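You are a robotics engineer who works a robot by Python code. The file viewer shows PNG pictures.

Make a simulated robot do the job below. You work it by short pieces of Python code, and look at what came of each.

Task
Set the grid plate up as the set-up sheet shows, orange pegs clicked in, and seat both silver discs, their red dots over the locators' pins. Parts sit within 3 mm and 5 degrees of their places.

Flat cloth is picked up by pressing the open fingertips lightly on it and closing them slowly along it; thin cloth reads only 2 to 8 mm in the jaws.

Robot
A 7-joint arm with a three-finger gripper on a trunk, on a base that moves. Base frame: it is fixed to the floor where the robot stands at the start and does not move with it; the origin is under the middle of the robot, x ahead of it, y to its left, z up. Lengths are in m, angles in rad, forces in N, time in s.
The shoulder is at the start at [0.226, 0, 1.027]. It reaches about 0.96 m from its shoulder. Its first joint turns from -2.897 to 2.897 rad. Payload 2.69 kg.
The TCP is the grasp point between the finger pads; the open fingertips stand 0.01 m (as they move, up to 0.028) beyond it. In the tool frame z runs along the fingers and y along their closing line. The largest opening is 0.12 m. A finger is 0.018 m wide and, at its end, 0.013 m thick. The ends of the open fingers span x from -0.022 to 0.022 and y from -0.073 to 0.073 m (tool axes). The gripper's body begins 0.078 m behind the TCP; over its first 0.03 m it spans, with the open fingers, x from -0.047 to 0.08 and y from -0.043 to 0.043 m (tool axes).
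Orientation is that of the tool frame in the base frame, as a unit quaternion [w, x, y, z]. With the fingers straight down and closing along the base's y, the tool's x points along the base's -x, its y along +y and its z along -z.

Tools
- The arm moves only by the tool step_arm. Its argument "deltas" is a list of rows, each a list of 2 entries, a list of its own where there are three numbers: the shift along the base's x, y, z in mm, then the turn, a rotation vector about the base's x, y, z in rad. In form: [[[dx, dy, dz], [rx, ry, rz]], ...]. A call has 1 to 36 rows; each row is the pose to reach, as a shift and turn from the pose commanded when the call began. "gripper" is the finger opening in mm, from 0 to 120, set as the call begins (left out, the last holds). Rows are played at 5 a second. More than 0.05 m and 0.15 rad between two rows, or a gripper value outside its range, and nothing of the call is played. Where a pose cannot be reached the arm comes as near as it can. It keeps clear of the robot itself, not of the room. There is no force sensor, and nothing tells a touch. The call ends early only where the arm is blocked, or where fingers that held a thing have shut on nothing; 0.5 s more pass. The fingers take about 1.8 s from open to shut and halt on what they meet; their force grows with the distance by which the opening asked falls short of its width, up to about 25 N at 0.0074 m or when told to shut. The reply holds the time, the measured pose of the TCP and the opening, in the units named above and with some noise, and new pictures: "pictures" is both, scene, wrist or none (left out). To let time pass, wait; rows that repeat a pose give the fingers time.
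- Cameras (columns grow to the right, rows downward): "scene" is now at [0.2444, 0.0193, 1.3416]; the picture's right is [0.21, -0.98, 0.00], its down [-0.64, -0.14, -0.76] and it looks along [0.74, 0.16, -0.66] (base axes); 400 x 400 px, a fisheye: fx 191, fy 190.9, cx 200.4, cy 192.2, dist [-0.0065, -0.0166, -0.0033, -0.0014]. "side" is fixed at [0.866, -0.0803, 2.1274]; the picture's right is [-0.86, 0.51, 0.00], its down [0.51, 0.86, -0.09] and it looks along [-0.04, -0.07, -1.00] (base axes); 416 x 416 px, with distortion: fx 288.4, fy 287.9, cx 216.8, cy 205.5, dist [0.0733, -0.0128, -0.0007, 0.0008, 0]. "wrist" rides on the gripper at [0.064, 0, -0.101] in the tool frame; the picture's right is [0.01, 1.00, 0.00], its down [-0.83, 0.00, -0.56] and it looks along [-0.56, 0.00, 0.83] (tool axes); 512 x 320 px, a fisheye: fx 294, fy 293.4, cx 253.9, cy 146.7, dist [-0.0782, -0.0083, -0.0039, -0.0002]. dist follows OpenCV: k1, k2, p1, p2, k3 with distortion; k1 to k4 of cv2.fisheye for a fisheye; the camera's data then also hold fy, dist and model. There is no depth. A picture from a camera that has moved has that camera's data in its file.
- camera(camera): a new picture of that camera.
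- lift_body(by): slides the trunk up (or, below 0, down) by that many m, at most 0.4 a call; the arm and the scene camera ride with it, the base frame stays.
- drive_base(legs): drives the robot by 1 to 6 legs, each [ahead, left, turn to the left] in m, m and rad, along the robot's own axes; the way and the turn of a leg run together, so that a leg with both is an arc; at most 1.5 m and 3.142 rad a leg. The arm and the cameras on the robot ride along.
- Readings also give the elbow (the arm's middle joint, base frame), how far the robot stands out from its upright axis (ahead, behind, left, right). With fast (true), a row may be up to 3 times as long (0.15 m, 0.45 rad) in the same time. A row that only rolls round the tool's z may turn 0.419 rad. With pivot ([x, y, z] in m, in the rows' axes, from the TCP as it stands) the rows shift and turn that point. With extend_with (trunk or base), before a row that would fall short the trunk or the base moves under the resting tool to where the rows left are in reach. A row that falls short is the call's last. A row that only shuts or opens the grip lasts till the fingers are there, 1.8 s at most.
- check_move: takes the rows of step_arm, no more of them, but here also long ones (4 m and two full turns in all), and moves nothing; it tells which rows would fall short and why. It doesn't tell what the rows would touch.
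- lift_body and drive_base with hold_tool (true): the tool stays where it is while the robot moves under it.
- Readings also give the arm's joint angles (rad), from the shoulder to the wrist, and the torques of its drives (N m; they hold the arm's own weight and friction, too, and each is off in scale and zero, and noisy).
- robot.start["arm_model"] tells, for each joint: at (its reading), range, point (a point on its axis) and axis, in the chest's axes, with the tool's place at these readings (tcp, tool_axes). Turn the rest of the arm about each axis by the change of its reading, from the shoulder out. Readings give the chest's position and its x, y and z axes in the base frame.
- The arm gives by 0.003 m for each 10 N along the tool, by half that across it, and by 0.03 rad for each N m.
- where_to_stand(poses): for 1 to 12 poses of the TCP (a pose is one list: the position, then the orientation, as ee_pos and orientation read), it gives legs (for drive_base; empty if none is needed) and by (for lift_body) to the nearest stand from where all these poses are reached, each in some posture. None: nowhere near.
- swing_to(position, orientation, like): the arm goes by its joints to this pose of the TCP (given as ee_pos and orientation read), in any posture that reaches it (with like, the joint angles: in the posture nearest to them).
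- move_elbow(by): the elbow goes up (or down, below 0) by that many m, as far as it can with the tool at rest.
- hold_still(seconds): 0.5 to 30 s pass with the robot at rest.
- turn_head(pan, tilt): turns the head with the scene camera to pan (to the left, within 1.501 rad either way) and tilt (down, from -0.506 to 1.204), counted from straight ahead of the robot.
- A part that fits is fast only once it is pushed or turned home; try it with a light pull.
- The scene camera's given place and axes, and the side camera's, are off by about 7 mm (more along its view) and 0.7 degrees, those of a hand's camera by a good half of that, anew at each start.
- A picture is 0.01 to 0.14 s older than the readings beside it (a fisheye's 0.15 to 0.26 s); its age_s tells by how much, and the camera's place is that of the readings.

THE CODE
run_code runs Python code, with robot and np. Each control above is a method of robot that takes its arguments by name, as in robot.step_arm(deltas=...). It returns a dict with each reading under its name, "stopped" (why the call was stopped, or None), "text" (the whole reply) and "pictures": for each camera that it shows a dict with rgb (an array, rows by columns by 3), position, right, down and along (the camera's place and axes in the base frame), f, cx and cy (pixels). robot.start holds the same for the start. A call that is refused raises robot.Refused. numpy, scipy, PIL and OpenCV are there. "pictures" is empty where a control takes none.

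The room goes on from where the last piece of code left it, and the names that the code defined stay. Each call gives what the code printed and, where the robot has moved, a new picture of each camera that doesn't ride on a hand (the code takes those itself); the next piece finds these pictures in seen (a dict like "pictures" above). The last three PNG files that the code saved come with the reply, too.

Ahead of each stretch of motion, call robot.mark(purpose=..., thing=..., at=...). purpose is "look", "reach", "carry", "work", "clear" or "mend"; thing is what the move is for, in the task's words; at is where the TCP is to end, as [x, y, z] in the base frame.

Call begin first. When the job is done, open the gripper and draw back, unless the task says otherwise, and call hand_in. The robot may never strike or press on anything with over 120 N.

Request:
begin()

```text
The code runs in /workdir/runs/start0.
time_s: 0.0
ee_pos: [0.5135, 0.3187, 1.0793]
orientation: [0.0, -0.001, 1.0, 0.0]
opening: 0.1199
joint angles: [-1.758, 1.866, 1.044, 1.74, -1.99, -2.011, -0.159]
joint torques: [2.23, 12.78, -7.94, -4.43, -0.06, -0.09, -0.5]
elbow: [0.1929, 0.3369, 1.1474]
trunk travel left (down, up): [-0.604, 0.009]
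robot x, y, heading: [-0.0017, 0.0005, 0.0]
stands out: [0.561, 0.306, 0.41, 0.306]
chest position: [0.1265, -0.0001, 1.0268]
chest axes: [[1.0, 0.0, 0.0], [0.0, 1.0, 0.0], [0.0, 0.0, 1.0]]
head pan, tilt: [0.215, 0.716]
at 0 s; pictures: scene, side
```

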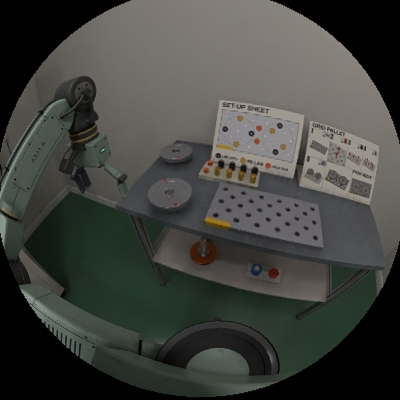

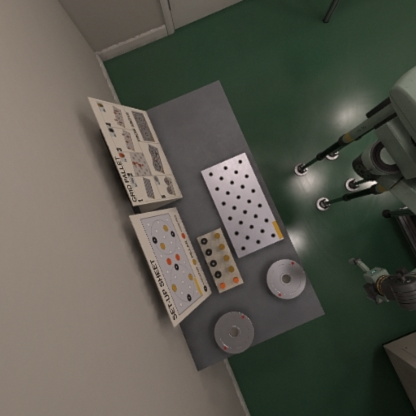

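```python
from PIL import Image
import cv2
s=robot.start
print(s.keys())
for k,v in s.items():
    if k not in('pictures',): print(k,v)
for k,p in s['pictures'].items():
    print(k,{a:(b if a!='rgb' else b.shape) for a,b in p.items()})
def save(p,name,box=None,z=3):
    im=Image.fromarray(p['rgb'] if isinstance(p,dict) else p)
    if box: im=im.crop(box)
    im=im.resize((int(im.width*z),int(im.height*z)),Image.LANCZOS); im.save(name)
save(s['pictures']['scene'],'a.png',(130,80,400,300),5)
save(s['pictures']['side'],'b.png',(70,70,350,380),4)
w=robot.camera(camera='wrist')
save(w['pictures']['wrist'],'c.png',None,2)
```

```text
dict_keys(['stopped', 'text', 'time_s', 'ee_pos', 'orientation', 'opening', 'joint angles', 'joint torques', 'elbow', 'trunk travel left (down, up)', 'robot x, y, heading', 'stands out', 'chest position', 'chest axes', 'head pan, tilt', 'pictures', 'arm_model'])
stopped None
text time_s: 0.0
ee_pos: [0.5135, 0.3187, 1.0793]
orientation: [0.0, -0.001, 1.0, 0.0]
opening: 0.1199
joint angles: [-1.758, 1.866, 1.044, 1.74, -1.99, -2.011, -0.159]
joint torques: [2.23, 12.78, -7.94, -4.43, -0.06, -0.09, -0.5]
elbow: [0.1929, 0.3369, 1.1474]
trunk travel left (down, up): [-0.604, 0.009]
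robot x, y, heading: [-0.0017, 0.0005, 0.0]
stands out: [0.561, 0.306, 0.41, 0.306]
chest position: [0.1265, -0.0001, 1.0268]
chest axes: [[1.0, 0.0, 0.0], [0.0, 1.0, 0.0], [0.0, 0.0, 1.0]]
head pan, tilt: [0.215, 0.716]
time_s 0.0
ee_pos [0.5135, 0.3187, 1.0793]
orientation [0.0, -0.001, 1.0, 0.0]
opening 0.1199
joint angles [-1.758, 1.866, 1.044, 1.74, -1.99, -2.011, -0.159]
joint torques [2.23, 12.78, -7.94, -4.43, -0.06, -0.09, -0.5]
elbow [0.1929, 0.3369, 1.1474]
trunk travel left (down, up) [-0.604, 0.009]
robot x, y, heading [-0.0017, 0.0005, 0.0]
stands out [0.561, 0.306, 0.41, 0.306]
chest position [0.1265, -0.0001, 1.0268]
chest axes [[1.0, 0.0, 0.0], [0.0, 1.0, 0.0], [0.0, 0.0, 1.0]]
head pan, tilt [0.215, 0.716]
arm_model {'at': [-1.75685, 1.86663, 1.04283, 1.74044, -1.9902, -2.0101, -0.15952], 'range': [[-2.86234, 2.86234], [-1.15192, 2.16421], [-2.56563, 2.56563], [0.03491, 2.56563], [-2.86234, 2.86234], [-2.00713, 2.00713], [-3.00197, 3.00197]], 'point': [[0.1, 0.0, 0.1], [0.1, 0.0, 0.0], [0.0809, 0.1015, 0.0315], [0.0672, 0.339, 0.1219], [0.1692, 0.3552, 0.184], [0.3879, 0.3201, 0.2882], [0.3879, 0.3201, 0.2182]], 'axis': [[0.0, 0.0, -1.0], [0.9827, 0.185, 0.0], [-0.177, 0.9401, 0.2915], [0.4484, 0.3407, -0.8264], [0.8934, -0.1434, 0.4257], [-0.1584, -0.9874, -0.0001], [0.0005, 0.0, -1.0]], 'slides': [False, False, False, False, False, False, False], 'tcp': [0.388, 0.3201, 0.0528], 'tool_axes': [[-1.0, -0.0004, -0.0005], [-0.0004, 1.0, 0.0], [0.0005, 0.0, -1.0]]}
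scene {'position': array([0.2444, 0.0193, 1.3416]), 'right': array([ 0.2133, -0.977 ,  0.    ]), 'down': array([-0.6407, -0.1398, -0.755 ]), 'along': array([ 0.7376,  0.161 , -0.6558]), 'f': 191.0, 'cx': 200.4, 'cy': 192.2, 'fy': 190.9, 'dist': array([-0.0065, -0.0166, -0.0033, -0.0014]), 'model': 'fisheye', 'age_s': 0.218, 'rgb': (400, 400, 3)}
wrist {'position': array([0.4499, 0.3183, 1.1807]), 'right': array([-0.005,  1.   ,  0.001]), 'down': array([0.8306, 0.0035, 0.5568]), 'along': array([ 0.5568,  0.0036, -0.8307]), 'f': 294.0, 'cx': 253.9, 'cy': 146.7, 'fy': 293.4, 'dist': array([-0.0782, -0.0083, -0.0039, -0.0002]), 'model': 'fisheye', 'age_s': 0.217, 'rgb': (320, 512, 3)}
side {'position': array([ 0.866 , -0.0803,  2.1274]), 'right': array([-0.8593,  0.5115,  0.    ]), 'down': array([ 0.5096,  0.8561, -0.0856]), 'along': array([-0.0438, -0.0736, -0.9963]), 'f': 288.4, 'cx': 216.8, 'cy': 205.5, 'fy': 287.9, 'dist': array([ 0.0733, -0.0128, -0.0007,  0.0008,  0.    ]), 'model': 'radial', 'age_s': 0.023, 'rgb': (416, 416, 3)}
at 0 s; pictures: a.png, b.png, c.png
```

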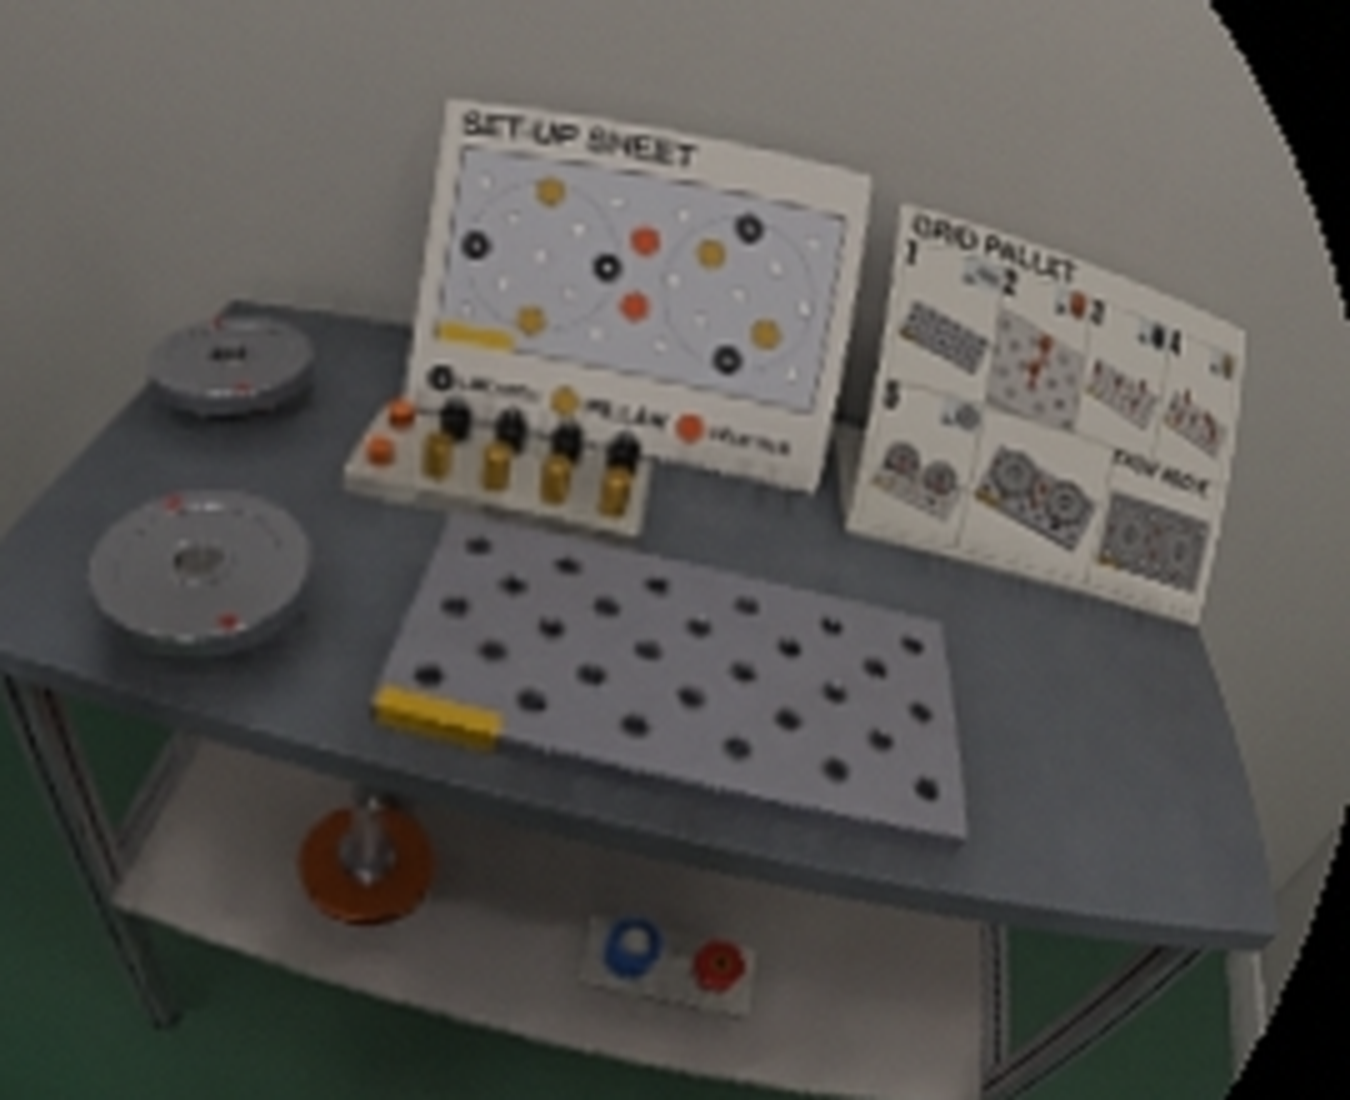

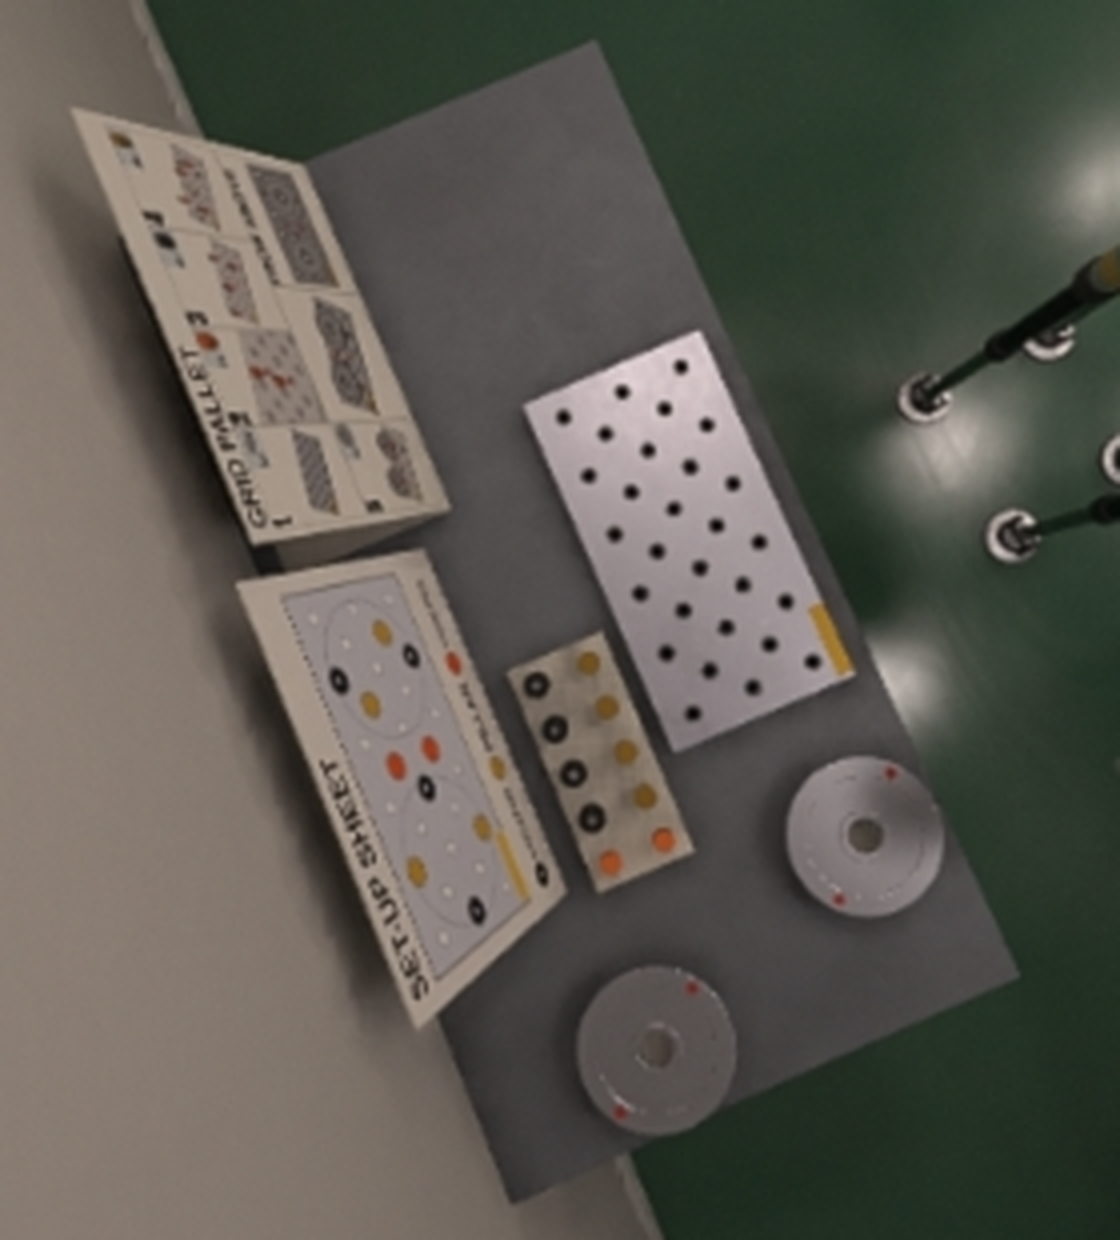

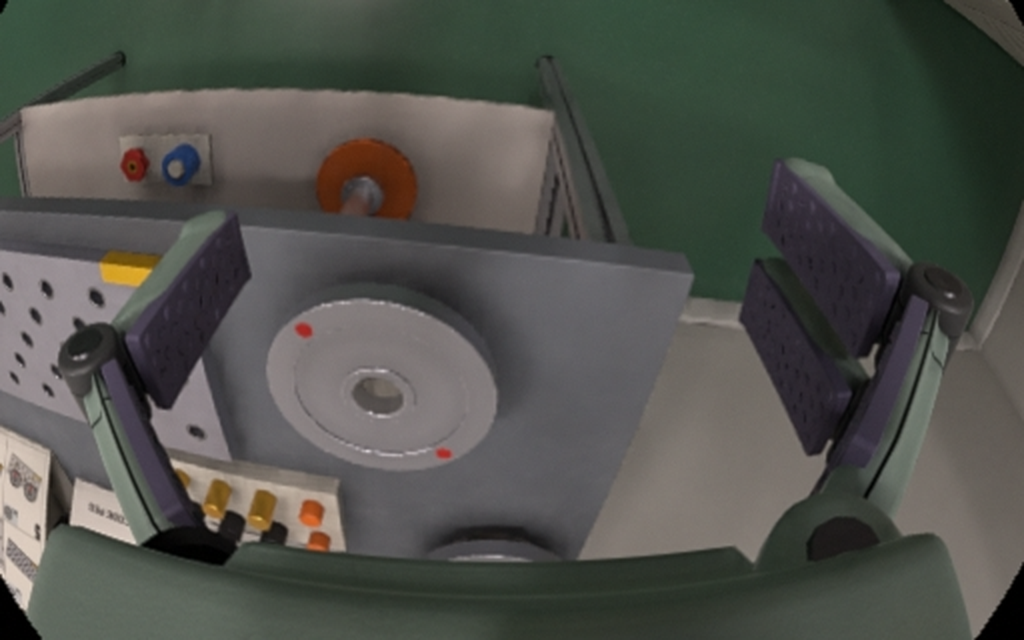

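```python
from scipy.spatial.transform import Rotation as Rot
from scipy.optimize import least_squares
def avg(cam,n=8):
    ps=[robot.camera(camera=cam)['pictures'][cam] for _ in range(n)]
    p=dict(ps[-1]); p['f32']=np.mean([q['rgb'].astype(np.float32) for q in ps],0); p['rgb']=np.clip(p['f32']+.5,0,255).astype(np.uint8)
    for k in('position','right','down','along'): p[k]=np.mean([q[k] for q in ps],0)
    return p
def camR(p):
    R=np.array([p['right'],p['down'],p['along']]).T
    u,_,vt=np.linalg.svd(R); return u@vt
def Kof(p): return np.array([[p['f'],0,p['cx']],[0,p['fy'],p['cy']],[0,0,1.]])
def rayc(p,uv):
    uv=np.asarray(uv,float).reshape(-1,2)
    if p['model']=='fisheye':
        x=(uv[:,0]-p['cx'])/p['f']; y=(uv[:,1]-p['cy'])/p['fy']; td=np.hypot(x,y)+1e-12; t=td.copy(); k=p['dist']
        for _ in range(30):
            fv=t*(1+k[0]*t**2+k[1]*t**4+k[2]*t**6+k[3]*t**8)-td
            t-=fv/(1+3*k[0]*t**2+5*k[1]*t**4+7*k[2]*t**6+9*k[3]*t**8)
        return np.c_[np.sin(t)*x/td,np.sin(t)*y/td,np.cos(t)]
    n=cv2.undistortPoints(uv.reshape(-1,1,2),Kof(p),p['dist']).reshape(-1,2)
    d=np.c_[n,np.ones(len(n))]; return d/np.linalg.norm(d,axis=1)[:,None]
def ray(p,uv): return rayc(p,uv)@camR(p).T
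def projc(p,c):
    if p['model']=='fisheye':
        r=np.hypot(c[:,0],c[:,1])+1e-12; t=np.arctan2(r,c[:,2]); k=p['dist']
        td=t*(1+k[0]*t**2+k[1]*t**4+k[2]*t**6+k[3]*t**8)
        return np.c_[p['cx']+p['f']*td*c[:,0]/r,p['cy']+p['fy']*td*c[:,1]/r]
    x=c[:,0]/c[:,2];y=c[:,1]/c[:,2];r2=x*x+y*y;k1,k2,p1,p2,k3=p['dist']
    g=1+k1*r2+k2*r2**2+k3*r2**3
    return np.c_[p['cx']+p['f']*(x*g+2*p1*x*y+p2*(r2+2*x*x)),p['cy']+p['fy']*(y*g+p1*(r2+2*y*y)+2*p2*x*y)]
def proj(p,X):
    X=np.asarray(X,float).reshape(-1,3); return projc(p,(X-p['position'])@camR(p))
def onz(p,uv,z):
    d=ray(p,uv); t=(z-p['position'][2])/d[:,2]; return p['position']+d*t[:,None]
def tri(obs):
    A=np.zeros((3,3));b=np.zeros(3)
    L=[(p['position'],ray(p,uv)[0]) for p,uv in obs]
    for o,d in L:
        M=np.eye(3)-np.outer(d,d);A+=M;b+=M@o
    X=np.linalg.solve(A,b)
    return X,[np.linalg.norm(np.cross(X-o,d)) for o,d in L]
def rect(p,O,U,V,w,h,res):
    a,b=np.meshgrid(np.arange(int(w/res))*res,np.arange(int(h/res))*res)
    X=np.array(O)+a.reshape(-1,1)*np.array(U)+b.reshape(-1,1)*np.array(V)
    uv=proj(p,X).astype(np.float32)
    return cv2.remap(p['rgb'],uv[:,0].reshape(a.shape),uv[:,1].reshape(a.shape),cv2.INTER_CUBIC)
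np.set_printoptions(precision=4,suppress=True,linewidth=150)
S0=avg('scene',10);D0=avg('side',10);W0=avg('wrist',8)
save(S0,'a.png',(295,115,385,210),12)
save(S0,'b.png',(195,95,310,195),10)
save(D0,'c.png',(85,90,190,215),9)
print(robot.camera(camera='side')['text'])
```

```text
taken
at 0 s; pictures: a.png, b.png, c.png
```

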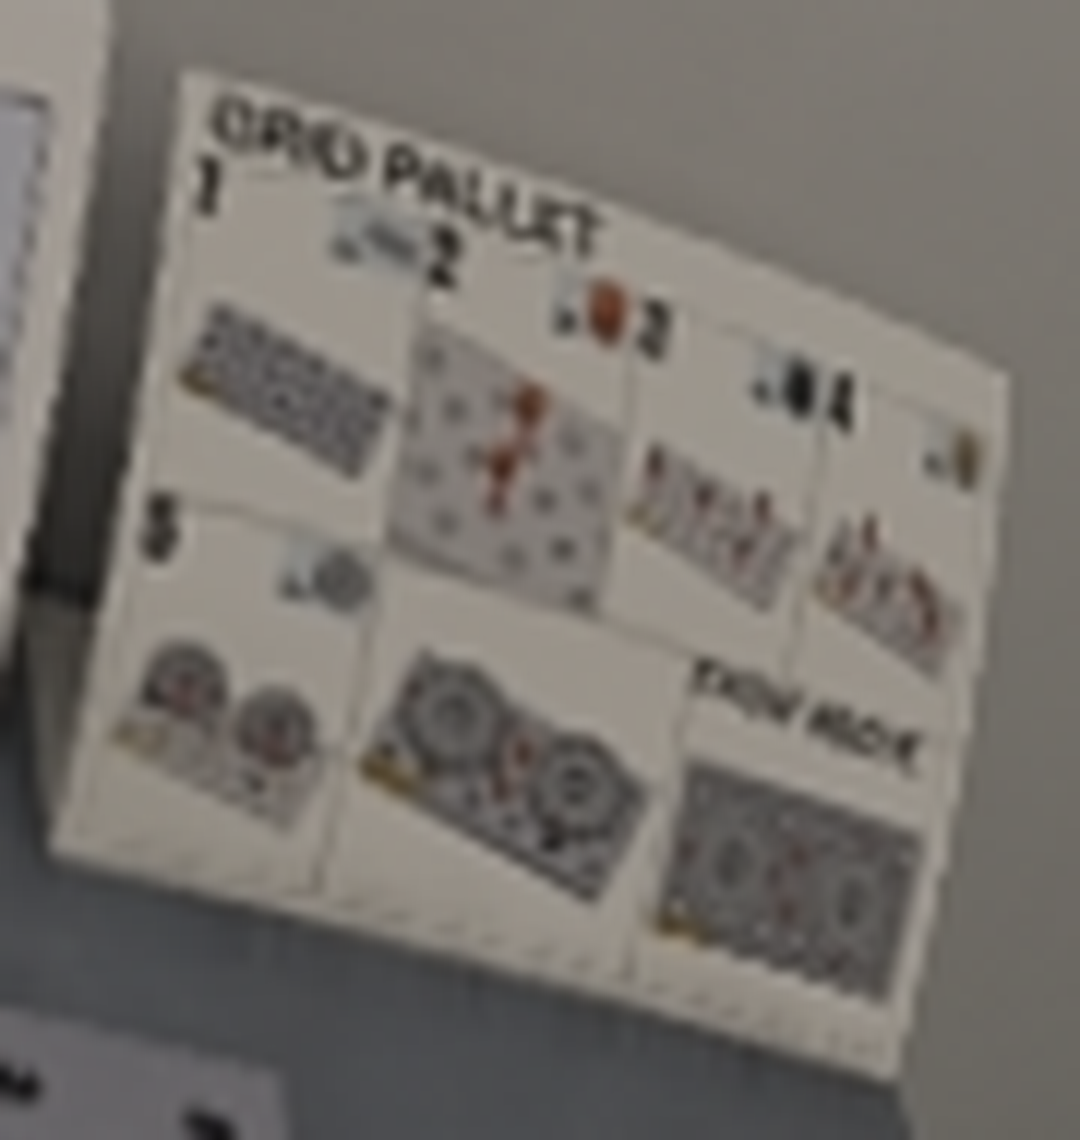

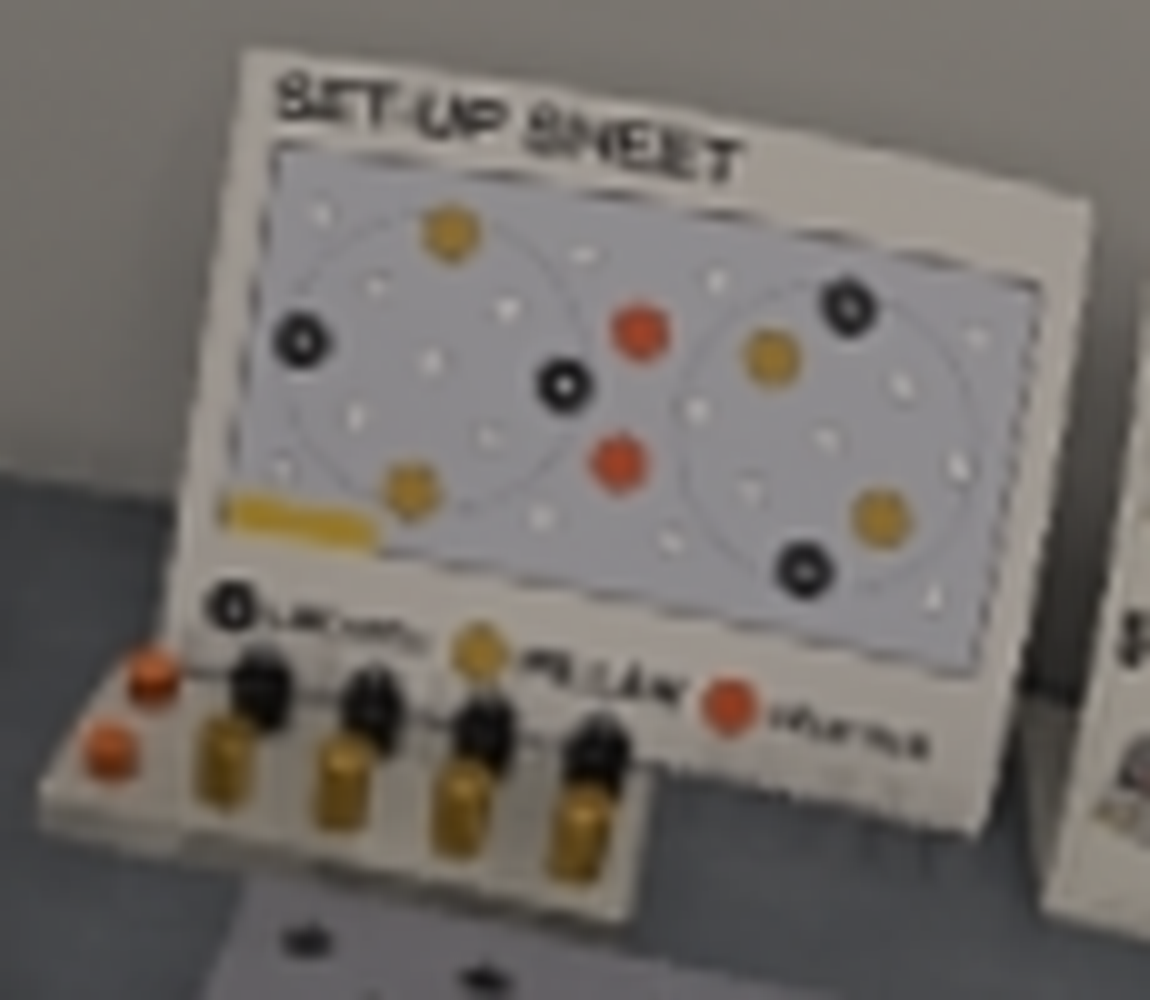

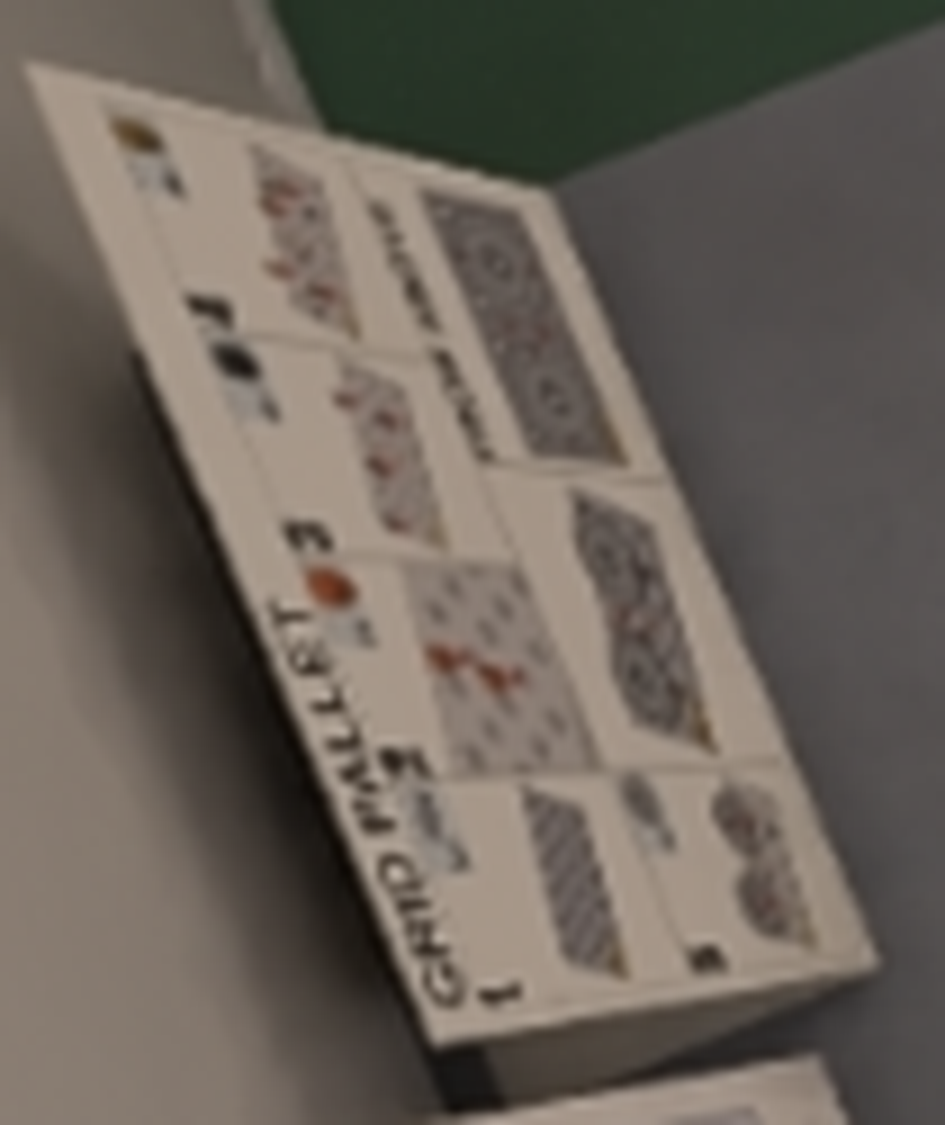

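```python
def blob(p,uv,r=4,mode='dark'):
    im=p.get('f32',p['rgb']).astype(np.float32)
    u,v=uv
    for _ in range(4):
        x0,y0=int(round(u)),int(round(v))
        sub=im[y0-r:y0+r+1,x0-r:x0+r+1]
        g={'dark':-sub.mean(2),'bright':sub.mean(2),'red':sub[...,0]-sub[...,1],'yel':sub[...,0]-sub[...,2]}[mode]
        lo=np.median(np.r_[g[0],g[-1],g[:,0],g[:,-1]]); w=np.clip(g-(lo+.3*(g.max()-lo)),0,None)
        yy,xx=np.mgrid[y0-r:y0+r+1,x0-r:x0+r+1]
        u,v=(w*xx).sum()/w.sum(),(w*yy).sum()/w.sum()
    return np.array([u,v])
def sc(x,y): return np.array([130+(x+.5)/5-.5,80+(y+.5)/5-.5])
def sd(x,y): return np.array([70+(x+.5)/4-.5,70+(y+.5)/4-.5])
cs={(0,0):(sc(429,675),sd(813,661)),(10,0):(sc(927,788),sd(681,367)),(0,4):(sc(479,545),sd(693,713)),(10,4):(sc(912,643),sd(564,416))}
C={}
for k,(a,b) in cs.items():
    C[k],e=tri([(S0,blob(S0,a)),(D0,blob(D0,b))]);print(k,C[k],np.array(e))
print(np.linalg.norm(C[10,0]-C[0,0])/10,np.linalg.norm(C[0,4]-C[0,0])/4)
for n,a,b,c in [('d1 near',sc(228,622),sd(891,773),(151.5,165)),('d1 far',sc(174,502),sd(839,900),(221.5,226.5)),('d2 near',sc(241,388),sd(692,988),None),('d2 far',sc(217,321),sd(621,1112),None),('or near',sc(380,449),sd(664,840),(156,254)),('or far',sc(401,411),sd(610,863),None)]:
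    ob=[(S0,blob(S0,a,3,'red')),(D0,blob(D0,b,4,'red'))]
    print(n,*map(np.array,tri(ob)))
    if c: print('   w',*map(np.array,tri(ob+[(W0,blob(W0,c,7,'red'))])))
for n,a,b in [('table corner R',sc(1274,932),sd(597,40)),('table far L',sc(233,301),sd(513,1203)),('rack',sc(346,467),sd(693,851)),('rack',sc(641,517),sd(601,631))]:
    print(n,*map(np.array,tri([(S0,a),(D0,b)])))
print('table nearL',tri([(W0,(345,137)),(D0,sd(1019,975))]))
save(W0,'a.png',(120,130,270,290),7)
save(S0,'b.png',(140,135,265,220),10)
save(D0,'c.png',(190,220,315,360),8)
```

```text
(0, 0) [0.6694 0.0608 0.8745] [0.0007 0.0007]
(10, 0) [ 0.6248 -0.2871  0.8764] [0.0021 0.0021]
(0, 4) [0.8089 0.0435 0.8748] [0.0016 0.0016]
(10, 4) [ 0.7646 -0.305   0.8762] [0.0022 0.0022]
0.03507938837334193 0.03513752804646024
d1 near [0.6647 0.1961 0.9012] [0.0002 0.0002]
   w [0.6634 0.1942 0.9039] [0.0016 0.0021 0.0025]
d1 far [0.7792 0.278  0.9009] [0.0006 0.0006]
   w [0.7779 0.2758 0.9024] [0.0021 0.0019 0.0031]
d2 near [0.9552 0.2768 0.9023] [0.0015 0.0015]
d2 far [1.0795 0.344  0.9018] [0.0033 0.0033]
or near [0.904  0.1397 0.8881] [0.0018 0.0018]
   w [0.9019 0.1377 0.8881] [0.0038 0.0022 0.0046]
or far [0.9638 0.1313 0.8891] [0.0021 0.0021]
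table corner R [ 0.5138 -0.657   0.8566] [0.0061 0.0061]
table far L [1.2286 0.3789 0.8532] [0.0031 0.0031]
rack [0.8835 0.1651 0.8788] [0.0006 0.0006]
rack [ 0.8489 -0.0814  0.8941] [0.0028 0.0028]
table nearL (array([0.6543, 0.4479, 0.8523]), [np.float64(0.003189043763546506), np.float64(0.003189043763547484)])
at 0 s; pictures: a.png, b.png, c.png
```

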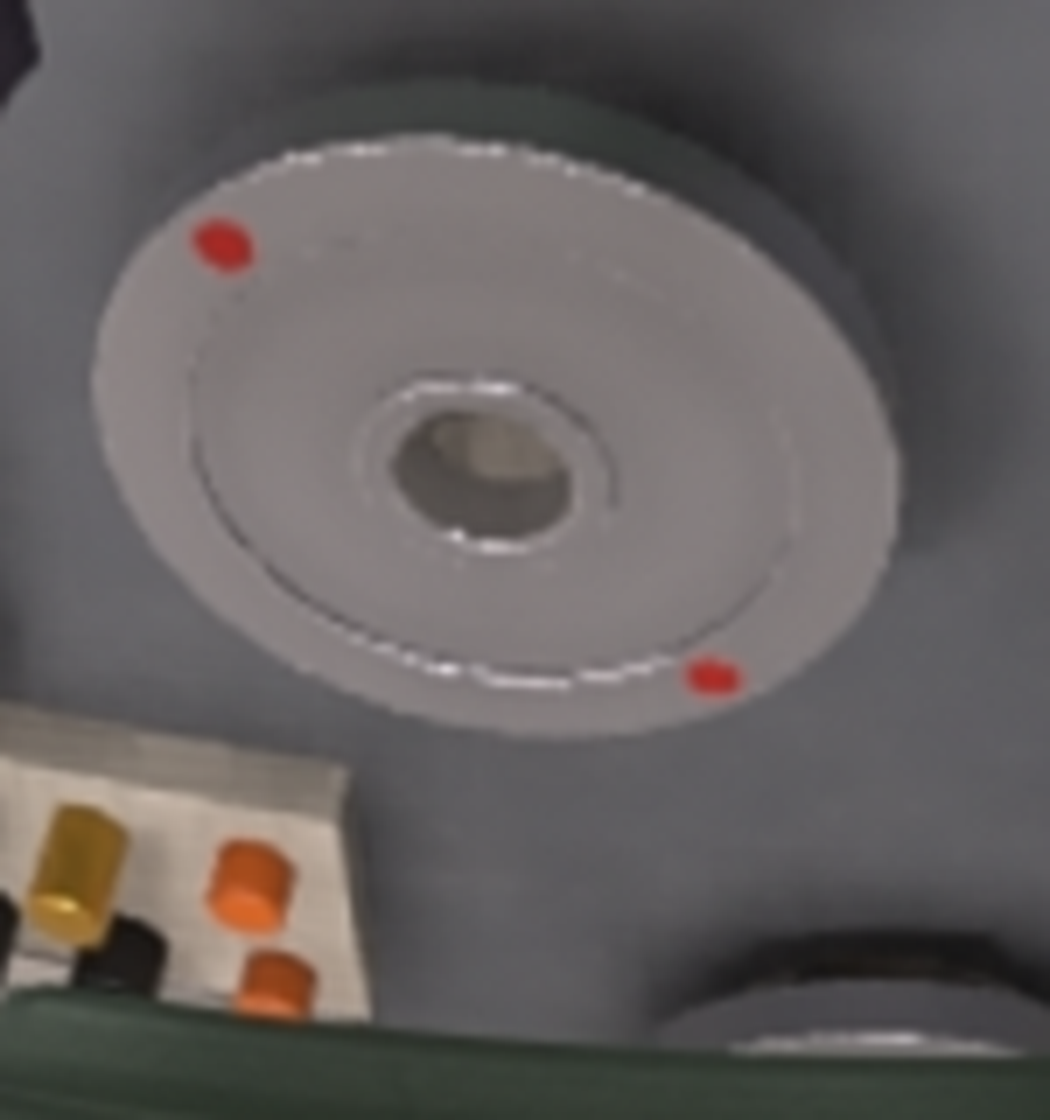

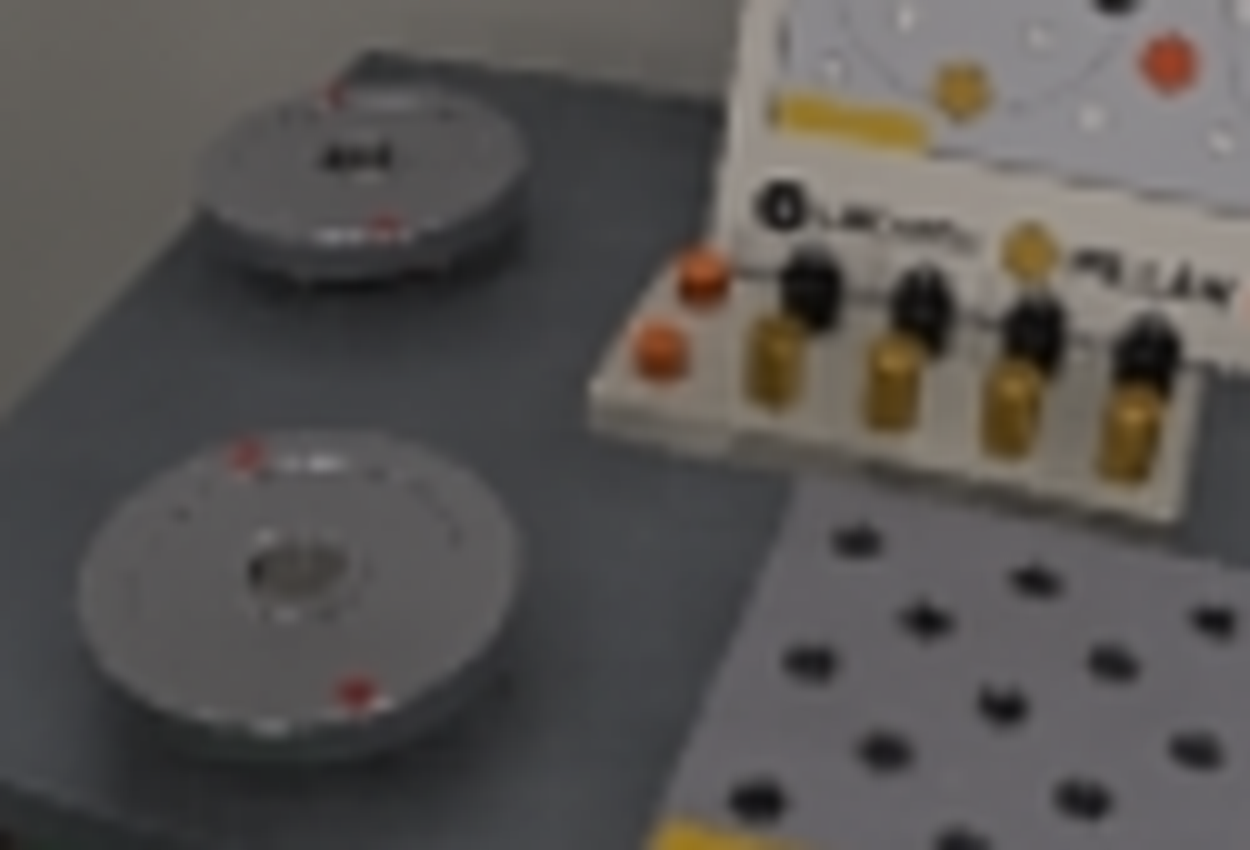

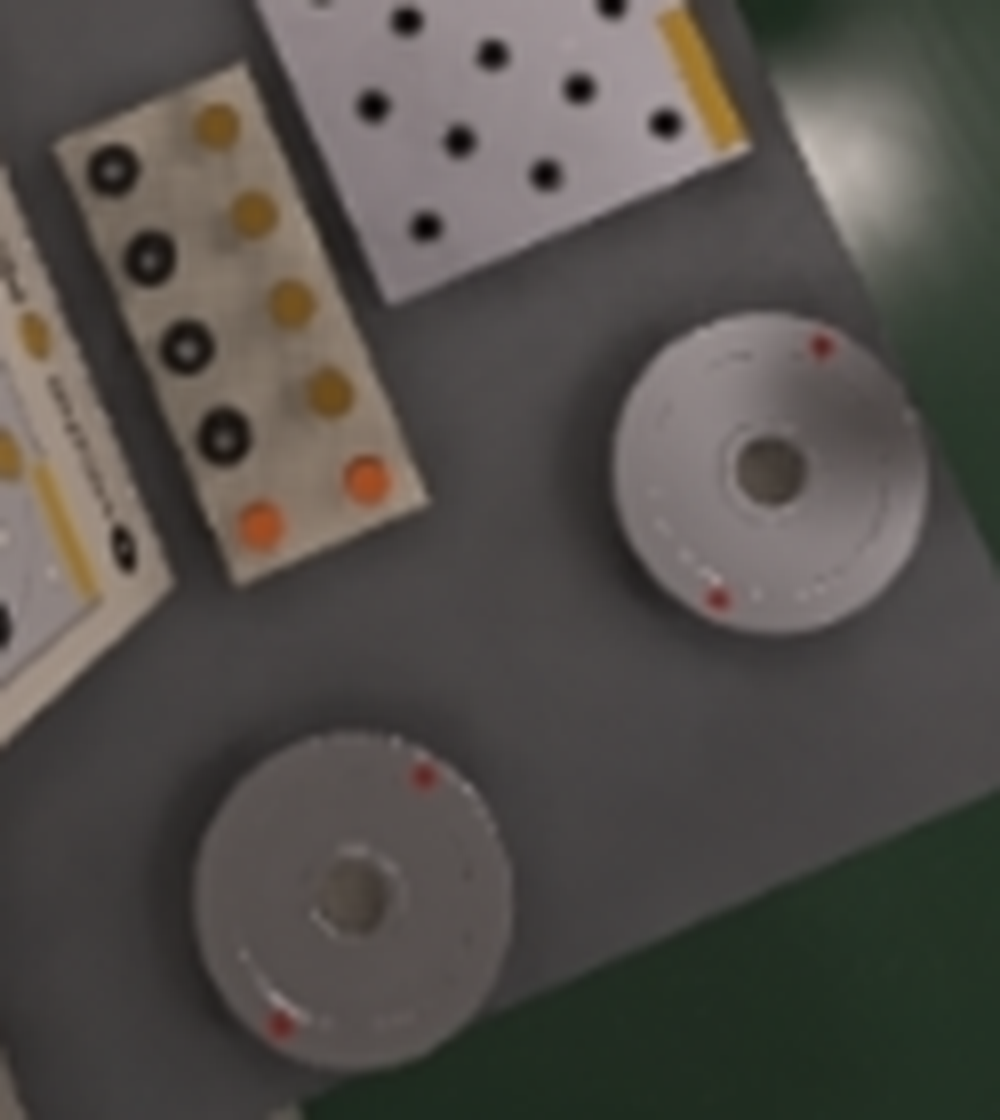

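```python
for _ in range(4):
    r=robot.camera(camera='wrist'); p=r['pictures']['wrist']; print(list(r.keys()),p['position'],p['along'],p['right'])
AM=s['arm_model']; q0=np.array(AM['at']); PT=np.array(AM['point']); AX=np.array(AM['axis']); RG=np.array(AM['range'])
def fk(q):
    R=np.eye(3);t=np.zeros(3);pts=[]
    for i in range(7):
        pts.append(R@PT[i]+t)
        Ri=Rot.from_rotvec(AX[i]/np.linalg.norm(AX[i])*(q[i]-q0[i])).as_matrix()
        t=t+R@(PT[i]-Ri@PT[i]);R=R@Ri
    return R@np.array(AM['tcp'])+t,R@np.array(AM['tool_axes']).T,np.array(pts)
RD=np.diag([-1.,1,-1])
def Ryaw(deg): return Rot.from_euler('z',deg,degrees=True).as_matrix()@RD
def quat(R):
    x,y,z,w=Rot.from_matrix(R).as_quat(); return [float(w),float(x),float(y),float(z)]
def q2R(q): return Rot.from_quat([q[1],q[2],q[3],q[0]]).as_matrix()
def ik(P,R,chest,qi=None):
    qi=np.clip(q0 if qi is None else qi,RG[:,0]+1e-3,RG[:,1]-1e-3)
    def f(q):
        p,r,_=fk(q); m=np.minimum(q-RG[:,0],RG[:,1]-q)
        return np.r_[(p+chest-P)*100,Rot.from_matrix(r@R.T).as_rotvec()*30,0.01*(q-qi),0.3*np.clip(0.4-m,0,None)]
    o=least_squares(f,qi,bounds=(RG[:,0],RG[:,1])); q=o.x
    return q,np.abs(o.fun[:6]).max(),np.minimum(q-RG[:,0],RG[:,1]-q).min()
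tests={'or far':([.964,.131,.91],-7),'loc4':([.94,-.07,.93],-7),'h2,0':([.66,-.009,.93],-7),'h2,0 up':([.66,-.009,1.02],-7),'h8,0':([.634,-.217,.93],-7),'h8,0up':([.634,-.217,1.02],-7),'h0,2':([.74,.052,1.0],-7),'d2':([1.017,.36,.91],0),'d2b':([.98,.345,.91],45),'d1':([.72,.29,.91],0)}
for dx,dy in[(.1,0),(.13,.05),(.15,0.08),(.15,.15),(.18,.1)]:
    print(dx,dy)
    for n,(P,y) in tests.items():
        q,e,m=ik(np.array(P),Ryaw(y),np.array([.1265+dx,dy,1.027])); print('  ',n,q.round(2),round(e,3),round(m,2))
print(robot.where_to_stand(poses=[list(P)+quat(Ryaw(y)) for P,y in tests.values()])['text'])
```

```text
['stopped', 'text', 'taken', 'pictures'] [0.4499 0.3183 1.1807] [ 0.5568  0.0036 -0.8307] [-0.005  1.     0.001]
['stopped', 'text', 'taken', 'pictures'] [0.4499 0.3183 1.1807] [ 0.5568  0.0036 -0.8307] [-0.005  1.     0.001]
['stopped', 'text', 'taken', 'pictures'] [0.4499 0.3183 1.1807] [ 0.5568  0.0036 -0.8307] [-0.005  1.     0.001]
['stopped', 'text', 'taken', 'pictures'] [0.4499 0.3183 1.1807] [ 0.5568  0.0036 -0.8307] [-0.005  1.     0.001]
0.1 0
   or far [-0.73  1.81  1.62  1.03 -1.8  -1.65 -0.18] 0.0 0.36
   loc4 [-0.51  1.83  1.56  1.21 -1.81 -1.68 -0.59] 0.0 0.33
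   h2,0 [-1.18  1.81  1.24  2.29 -1.97 -1.65 -1.05] 0.0 0.27
   h2,0 up [-1.17  1.92  1.06  2.15 -2.15 -1.77 -1.01] 0.0 0.24
   h8,0 [-0.52  1.81  1.3   2.16 -1.92 -1.66 -1.57] 0.0 0.35
   h8,0up [-0.51  1.92  1.14  2.03 -2.09 -1.77 -1.53] 0.001 0.23
   h0,2 [-1.18  1.9   1.23  1.94 -2.01 -1.75 -0.74] 0.0 0.26
   d2 [-0.58  1.71  1.41  0.2  -1.43 -1.63  0.38] 3.49 0.16
   d2b [-0.58  1.72  1.41  0.2  -1.44 -1.7  -0.4 ] 1.356 0.16
   d1 [-1.56  1.8   1.44  1.8  -1.82 -1.64 -0.26] 0.0 0.37
0.13 0.05
   or far [-0.77  1.8   1.56  1.26 -1.79 -1.65 -0.37] 0.0 0.36
   loc4 [-0.48  1.83  1.53  1.32 -1.81 -1.67 -0.74] 0.0 0.33
   h2,0 [-1.05  1.81  1.21  2.36 -1.99 -1.65 -1.25] 0.0 0.2
   h2,0 up [-1.05  1.92  1.02  2.22 -2.19 -1.76 -1.21] 0.0 0.24
   h8,0 [-0.35  1.81  1.31  2.13 -1.92 -1.66 -1.71] 0.0 0.35
   h8,0up [-0.34  1.93  1.15  2.   -2.08 -1.77 -1.67] 0.001 0.23
   h0,2 [-1.12  1.9   1.18  2.04 -2.05 -1.75 -0.91] 0.0 0.26
   d2 [-0.54  1.73  1.52  0.2  -1.55 -1.71  0.34] 0.875 0.16
   d2b [-0.8   1.81  1.72  0.71 -1.84 -1.65 -0.69] 0.0 0.35
   d1 [-1.61  1.79  1.4   1.99 -1.84 -1.64 -0.41] 0.0 0.37
0.15 0.08
   or far [-0.79  1.8   1.54  1.37 -1.79 -1.65 -0.47] 0.0 0.36
   loc4 [-0.45  1.83  1.51  1.38 -1.81 -1.67 -0.83] 0.0 0.33
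   h2,0 [-0.96  1.8   1.19  2.4  -2.01 -1.65 -1.38] 0.001 0.17
   h2,0 up [-0.96  1.91  0.99  2.25 -2.21 -1.76 -1.33] 0.0 0.24
   h8,0 [-0.25  1.81  1.32  2.11 -1.91 -1.66 -1.79] 0.0 0.35
   h8,0up [-0.23  1.93  1.16  1.98 -2.07 -1.78 -1.75] 0.001 0.23
   h0,2 [-1.07  1.9   1.15  2.1  -2.07 -1.75 -1.02] 0.0 0.26
   d2 [-0.71  1.81  1.77  0.6  -1.87 -1.66  0.12] 0.0 0.35
   d2b [-0.91  1.81  1.63  0.97 -1.8  -1.65 -0.85] 0.0 0.36
   d1 [-1.63  1.79  1.36  2.1  -1.86 -1.63 -0.5 ] 0.0 0.37
0.15 0.15
   or far [-0.68  1.8   1.54  1.38 -1.79 -1.65 -0.6 ] 0.0 0.36
   loc4 [-0.28  1.83  1.54  1.28 -1.81 -1.67 -0.89] 0.0 0.33
   h2,0 [-0.71  1.81  1.23  2.32 -1.98 -1.65 -1.54] 0.0 0.25
   h2,0 up [-0.7   1.92  1.05  2.17 -2.16 -1.77 -1.5 ] 0.0 0.24
   h8,0 [-0.04  1.82  1.37  1.93 -1.87 -1.66 -1.8 ] 0.0 0.34
   h8,0up [-0.03  1.93  1.25  1.8  -2.01 -1.78 -1.76] 0.001 0.22
   h0,2 [-0.86  1.9   1.17  2.06 -2.06 -1.75 -1.19] 0.0 0.26
   d2 [-0.75  1.81  1.67  0.86 -1.81 -1.65 -0.1 ] 0.0 0.35
   d2b [-0.89  1.8   1.59  1.13 -1.79 -1.65 -1.04] 0.0 0.36
   d1 [-1.53  1.79  1.33  2.2  -1.89 -1.63 -0.71] 0.0 0.37
0.18 0.1
   or far [-0.83  1.8   1.51  1.52 -1.8  -1.64 -0.58] 0.0 0.36
   loc4 [-0.46  1.83  1.49  1.49 -1.82 -1.67 -0.93] 0.0 0.34
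   h2,0 [-0.89  1.8   1.15  2.46 -2.04 -1.64 -1.51] 0.001 0.11
   h2,0 up [-0.89  1.91  0.95  2.3  -2.25 -1.76 -1.46] 0.0 0.25
   h8,0 [-0.16  1.81  1.31  2.12 -1.91 -1.66 -1.88] 0.0 0.35
   h8,0up [-0.15  1.93  1.16  1.99 -2.07 -1.78 -1.84] 0.0 0.23
   h0,2 [-1.05  1.89  1.1   2.18 -2.11 -1.74 -1.13] 0.0 0.27
   d2 [-0.88  1.81  1.64  0.94 -1.8  -1.65 -0.06] 0.0 0.36
   d2b [-1.01  1.8   1.58  1.2  -1.79 -1.65 -0.98] 0.0 0.36
   d1 [-1.69  1.79  1.33  2.21 -1.89 -1.63 -0.56] 0.0 0.35
legs: [[0.225, 0.15, 0.0]]
by: 0.0
at 0 s; pictures: scene, side
```

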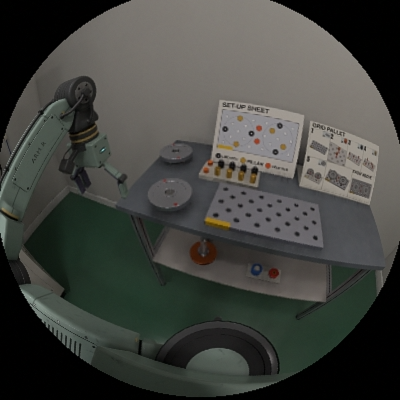

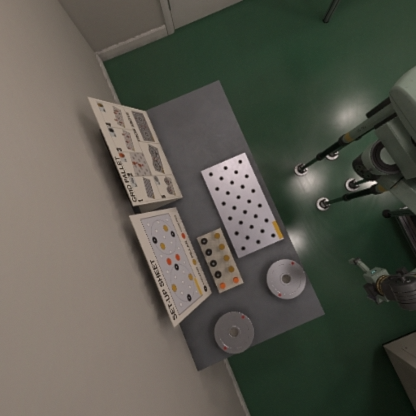

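```python
def gam(a,g=.6): return (255*(np.clip(a,0,255)/255.)**g).astype(np.uint8)
save(gam(D0['f32']),'a.png',(270,50,416,416),4)
save(gam(S0['f32']),'b.png',None,3)
print(onz(D0,[(300,168),(323,203),(332,155),(352,184),(383,346),(410,400),(415,337)],0))
print(proj(D0,[[0,0,0],[0.3,0,0],[0.3,0,.3],[.1265,0,1.027],[.226,0,1.127],[.244,.02,1.34]]))
print(proj(S0,[[.226,0,1.127],[0.306,0,.2],[0.5,0,0]]))
```

```text
[[ 0.0983 -0.1619  0.    ]
 [ 0.094   0.1452  0.    ]
 [-0.1533 -0.124   0.    ]
 [-0.1599  0.1335  0.    ]
 [ 0.2888  1.1809  0.    ]
 [ 0.3339  1.5434  0.    ]
 [ 0.0703  1.2357  0.    ]]
[[323.2195 179.7172]
 [288.2914 200.4099]
 [300.0488 195.5241]
 [395.6015 149.0162]
 [388.5665 155.6233]
 [435.1881 144.5018]]
[[215.4928 370.4631]
 [206.3009 344.2076]
 [211.4133 319.9584]]
at 0 s; pictures: a.png, b.png
```

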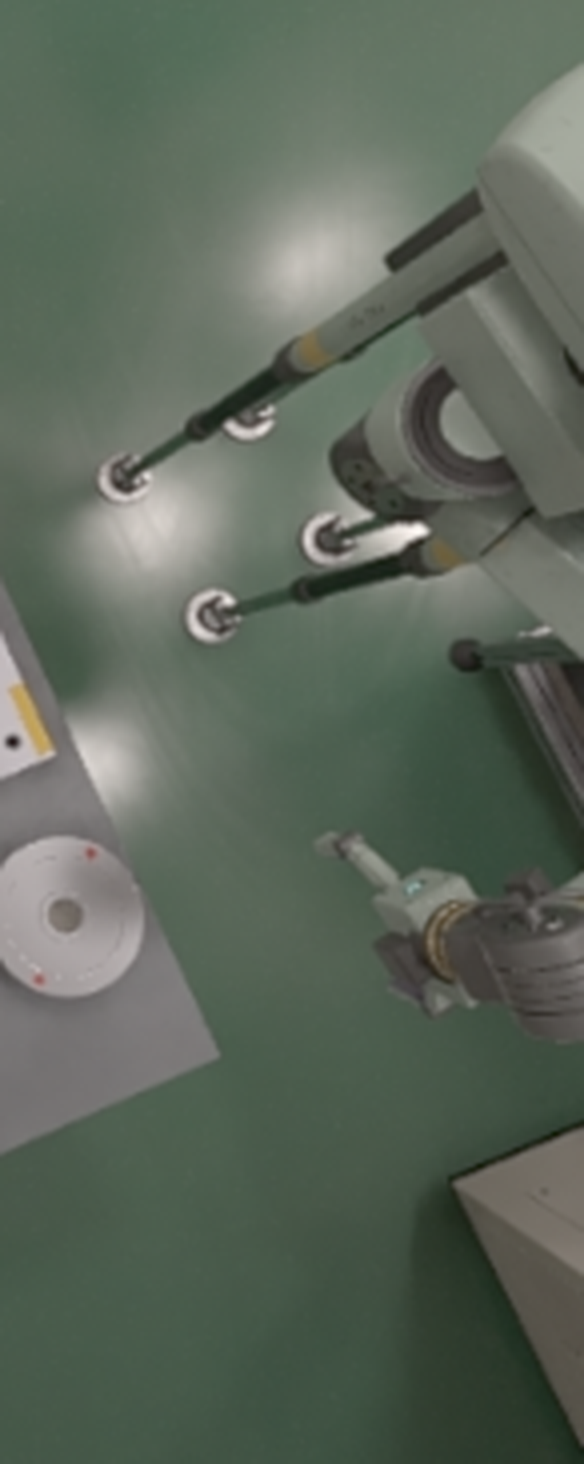

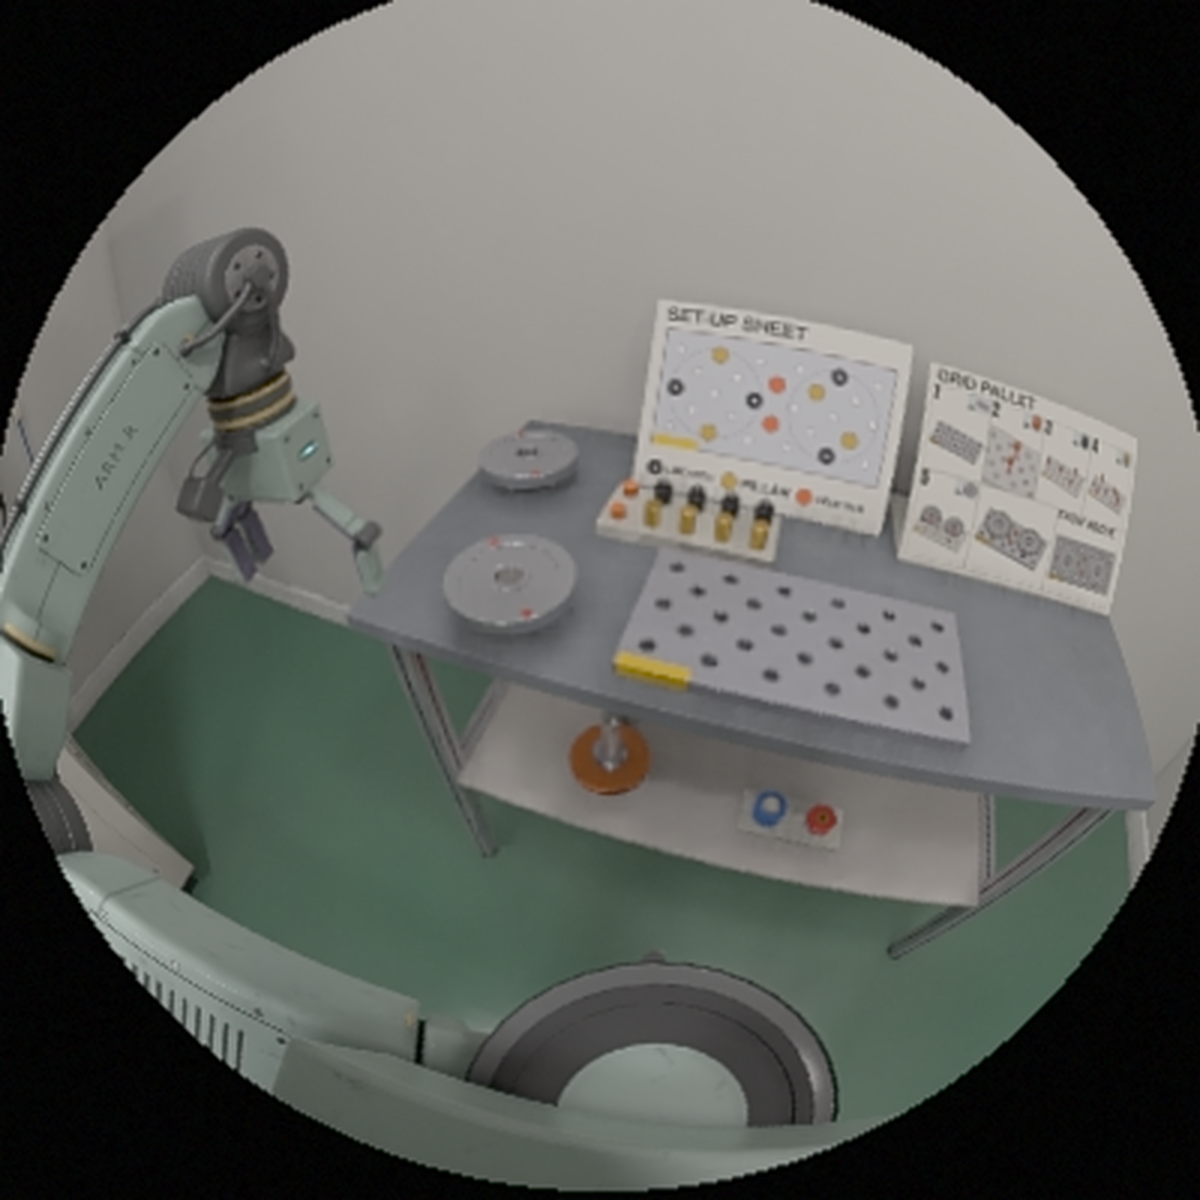

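```python
robot.mark(purpose='reach',thing='orange peg',at=[0.903,0.139,0.905])
r=robot.drive_base(legs=[[0.165,0.14,0.0]])
print(r['text'])
S1=avg('scene',8);W1=avg('wrist',6);D1=avg('side',6)
print(S1['position'],W1['position'])
save(gam(W1['f32'],.8),'a.png',None,2)
save(gam(S1['f32'],.8),'b.png',(150,90,400,340),5)
```

```text
time_s: 2.0
ee_pos: [0.6773, 0.4613, 1.0809]
orientation: [0.0, -0.001, 1.0, 0.0]
opening: 0.1199
joint angles: [-1.758, 1.866, 1.044, 1.74, -1.99, -2.011, -0.159]
joint torques: [2.23, 12.79, -7.74, -4.39, 0.01, -0.1, -0.48]
elbow: [0.3568, 0.4793, 1.1494]
trunk travel left (down, up): [-0.604, 0.009]
robot x, y, heading: [0.1614, 0.1392, -0.001]
stands out: [0.561, 0.306, 0.411, 0.306]
chest position: [0.2897, 0.141, 1.026]
chest axes: [[1.0, 0.0001, -0.0003], [-0.0001, 1.0, -0.0003], [0.0003, 0.0003, 1.0]]
head pan, tilt: [0.215, 0.716]
[0.4083 0.1602 1.3415] [0.6135 0.4614 1.1804]
at 2 s; pictures: scene, side, a.png, b.png
```

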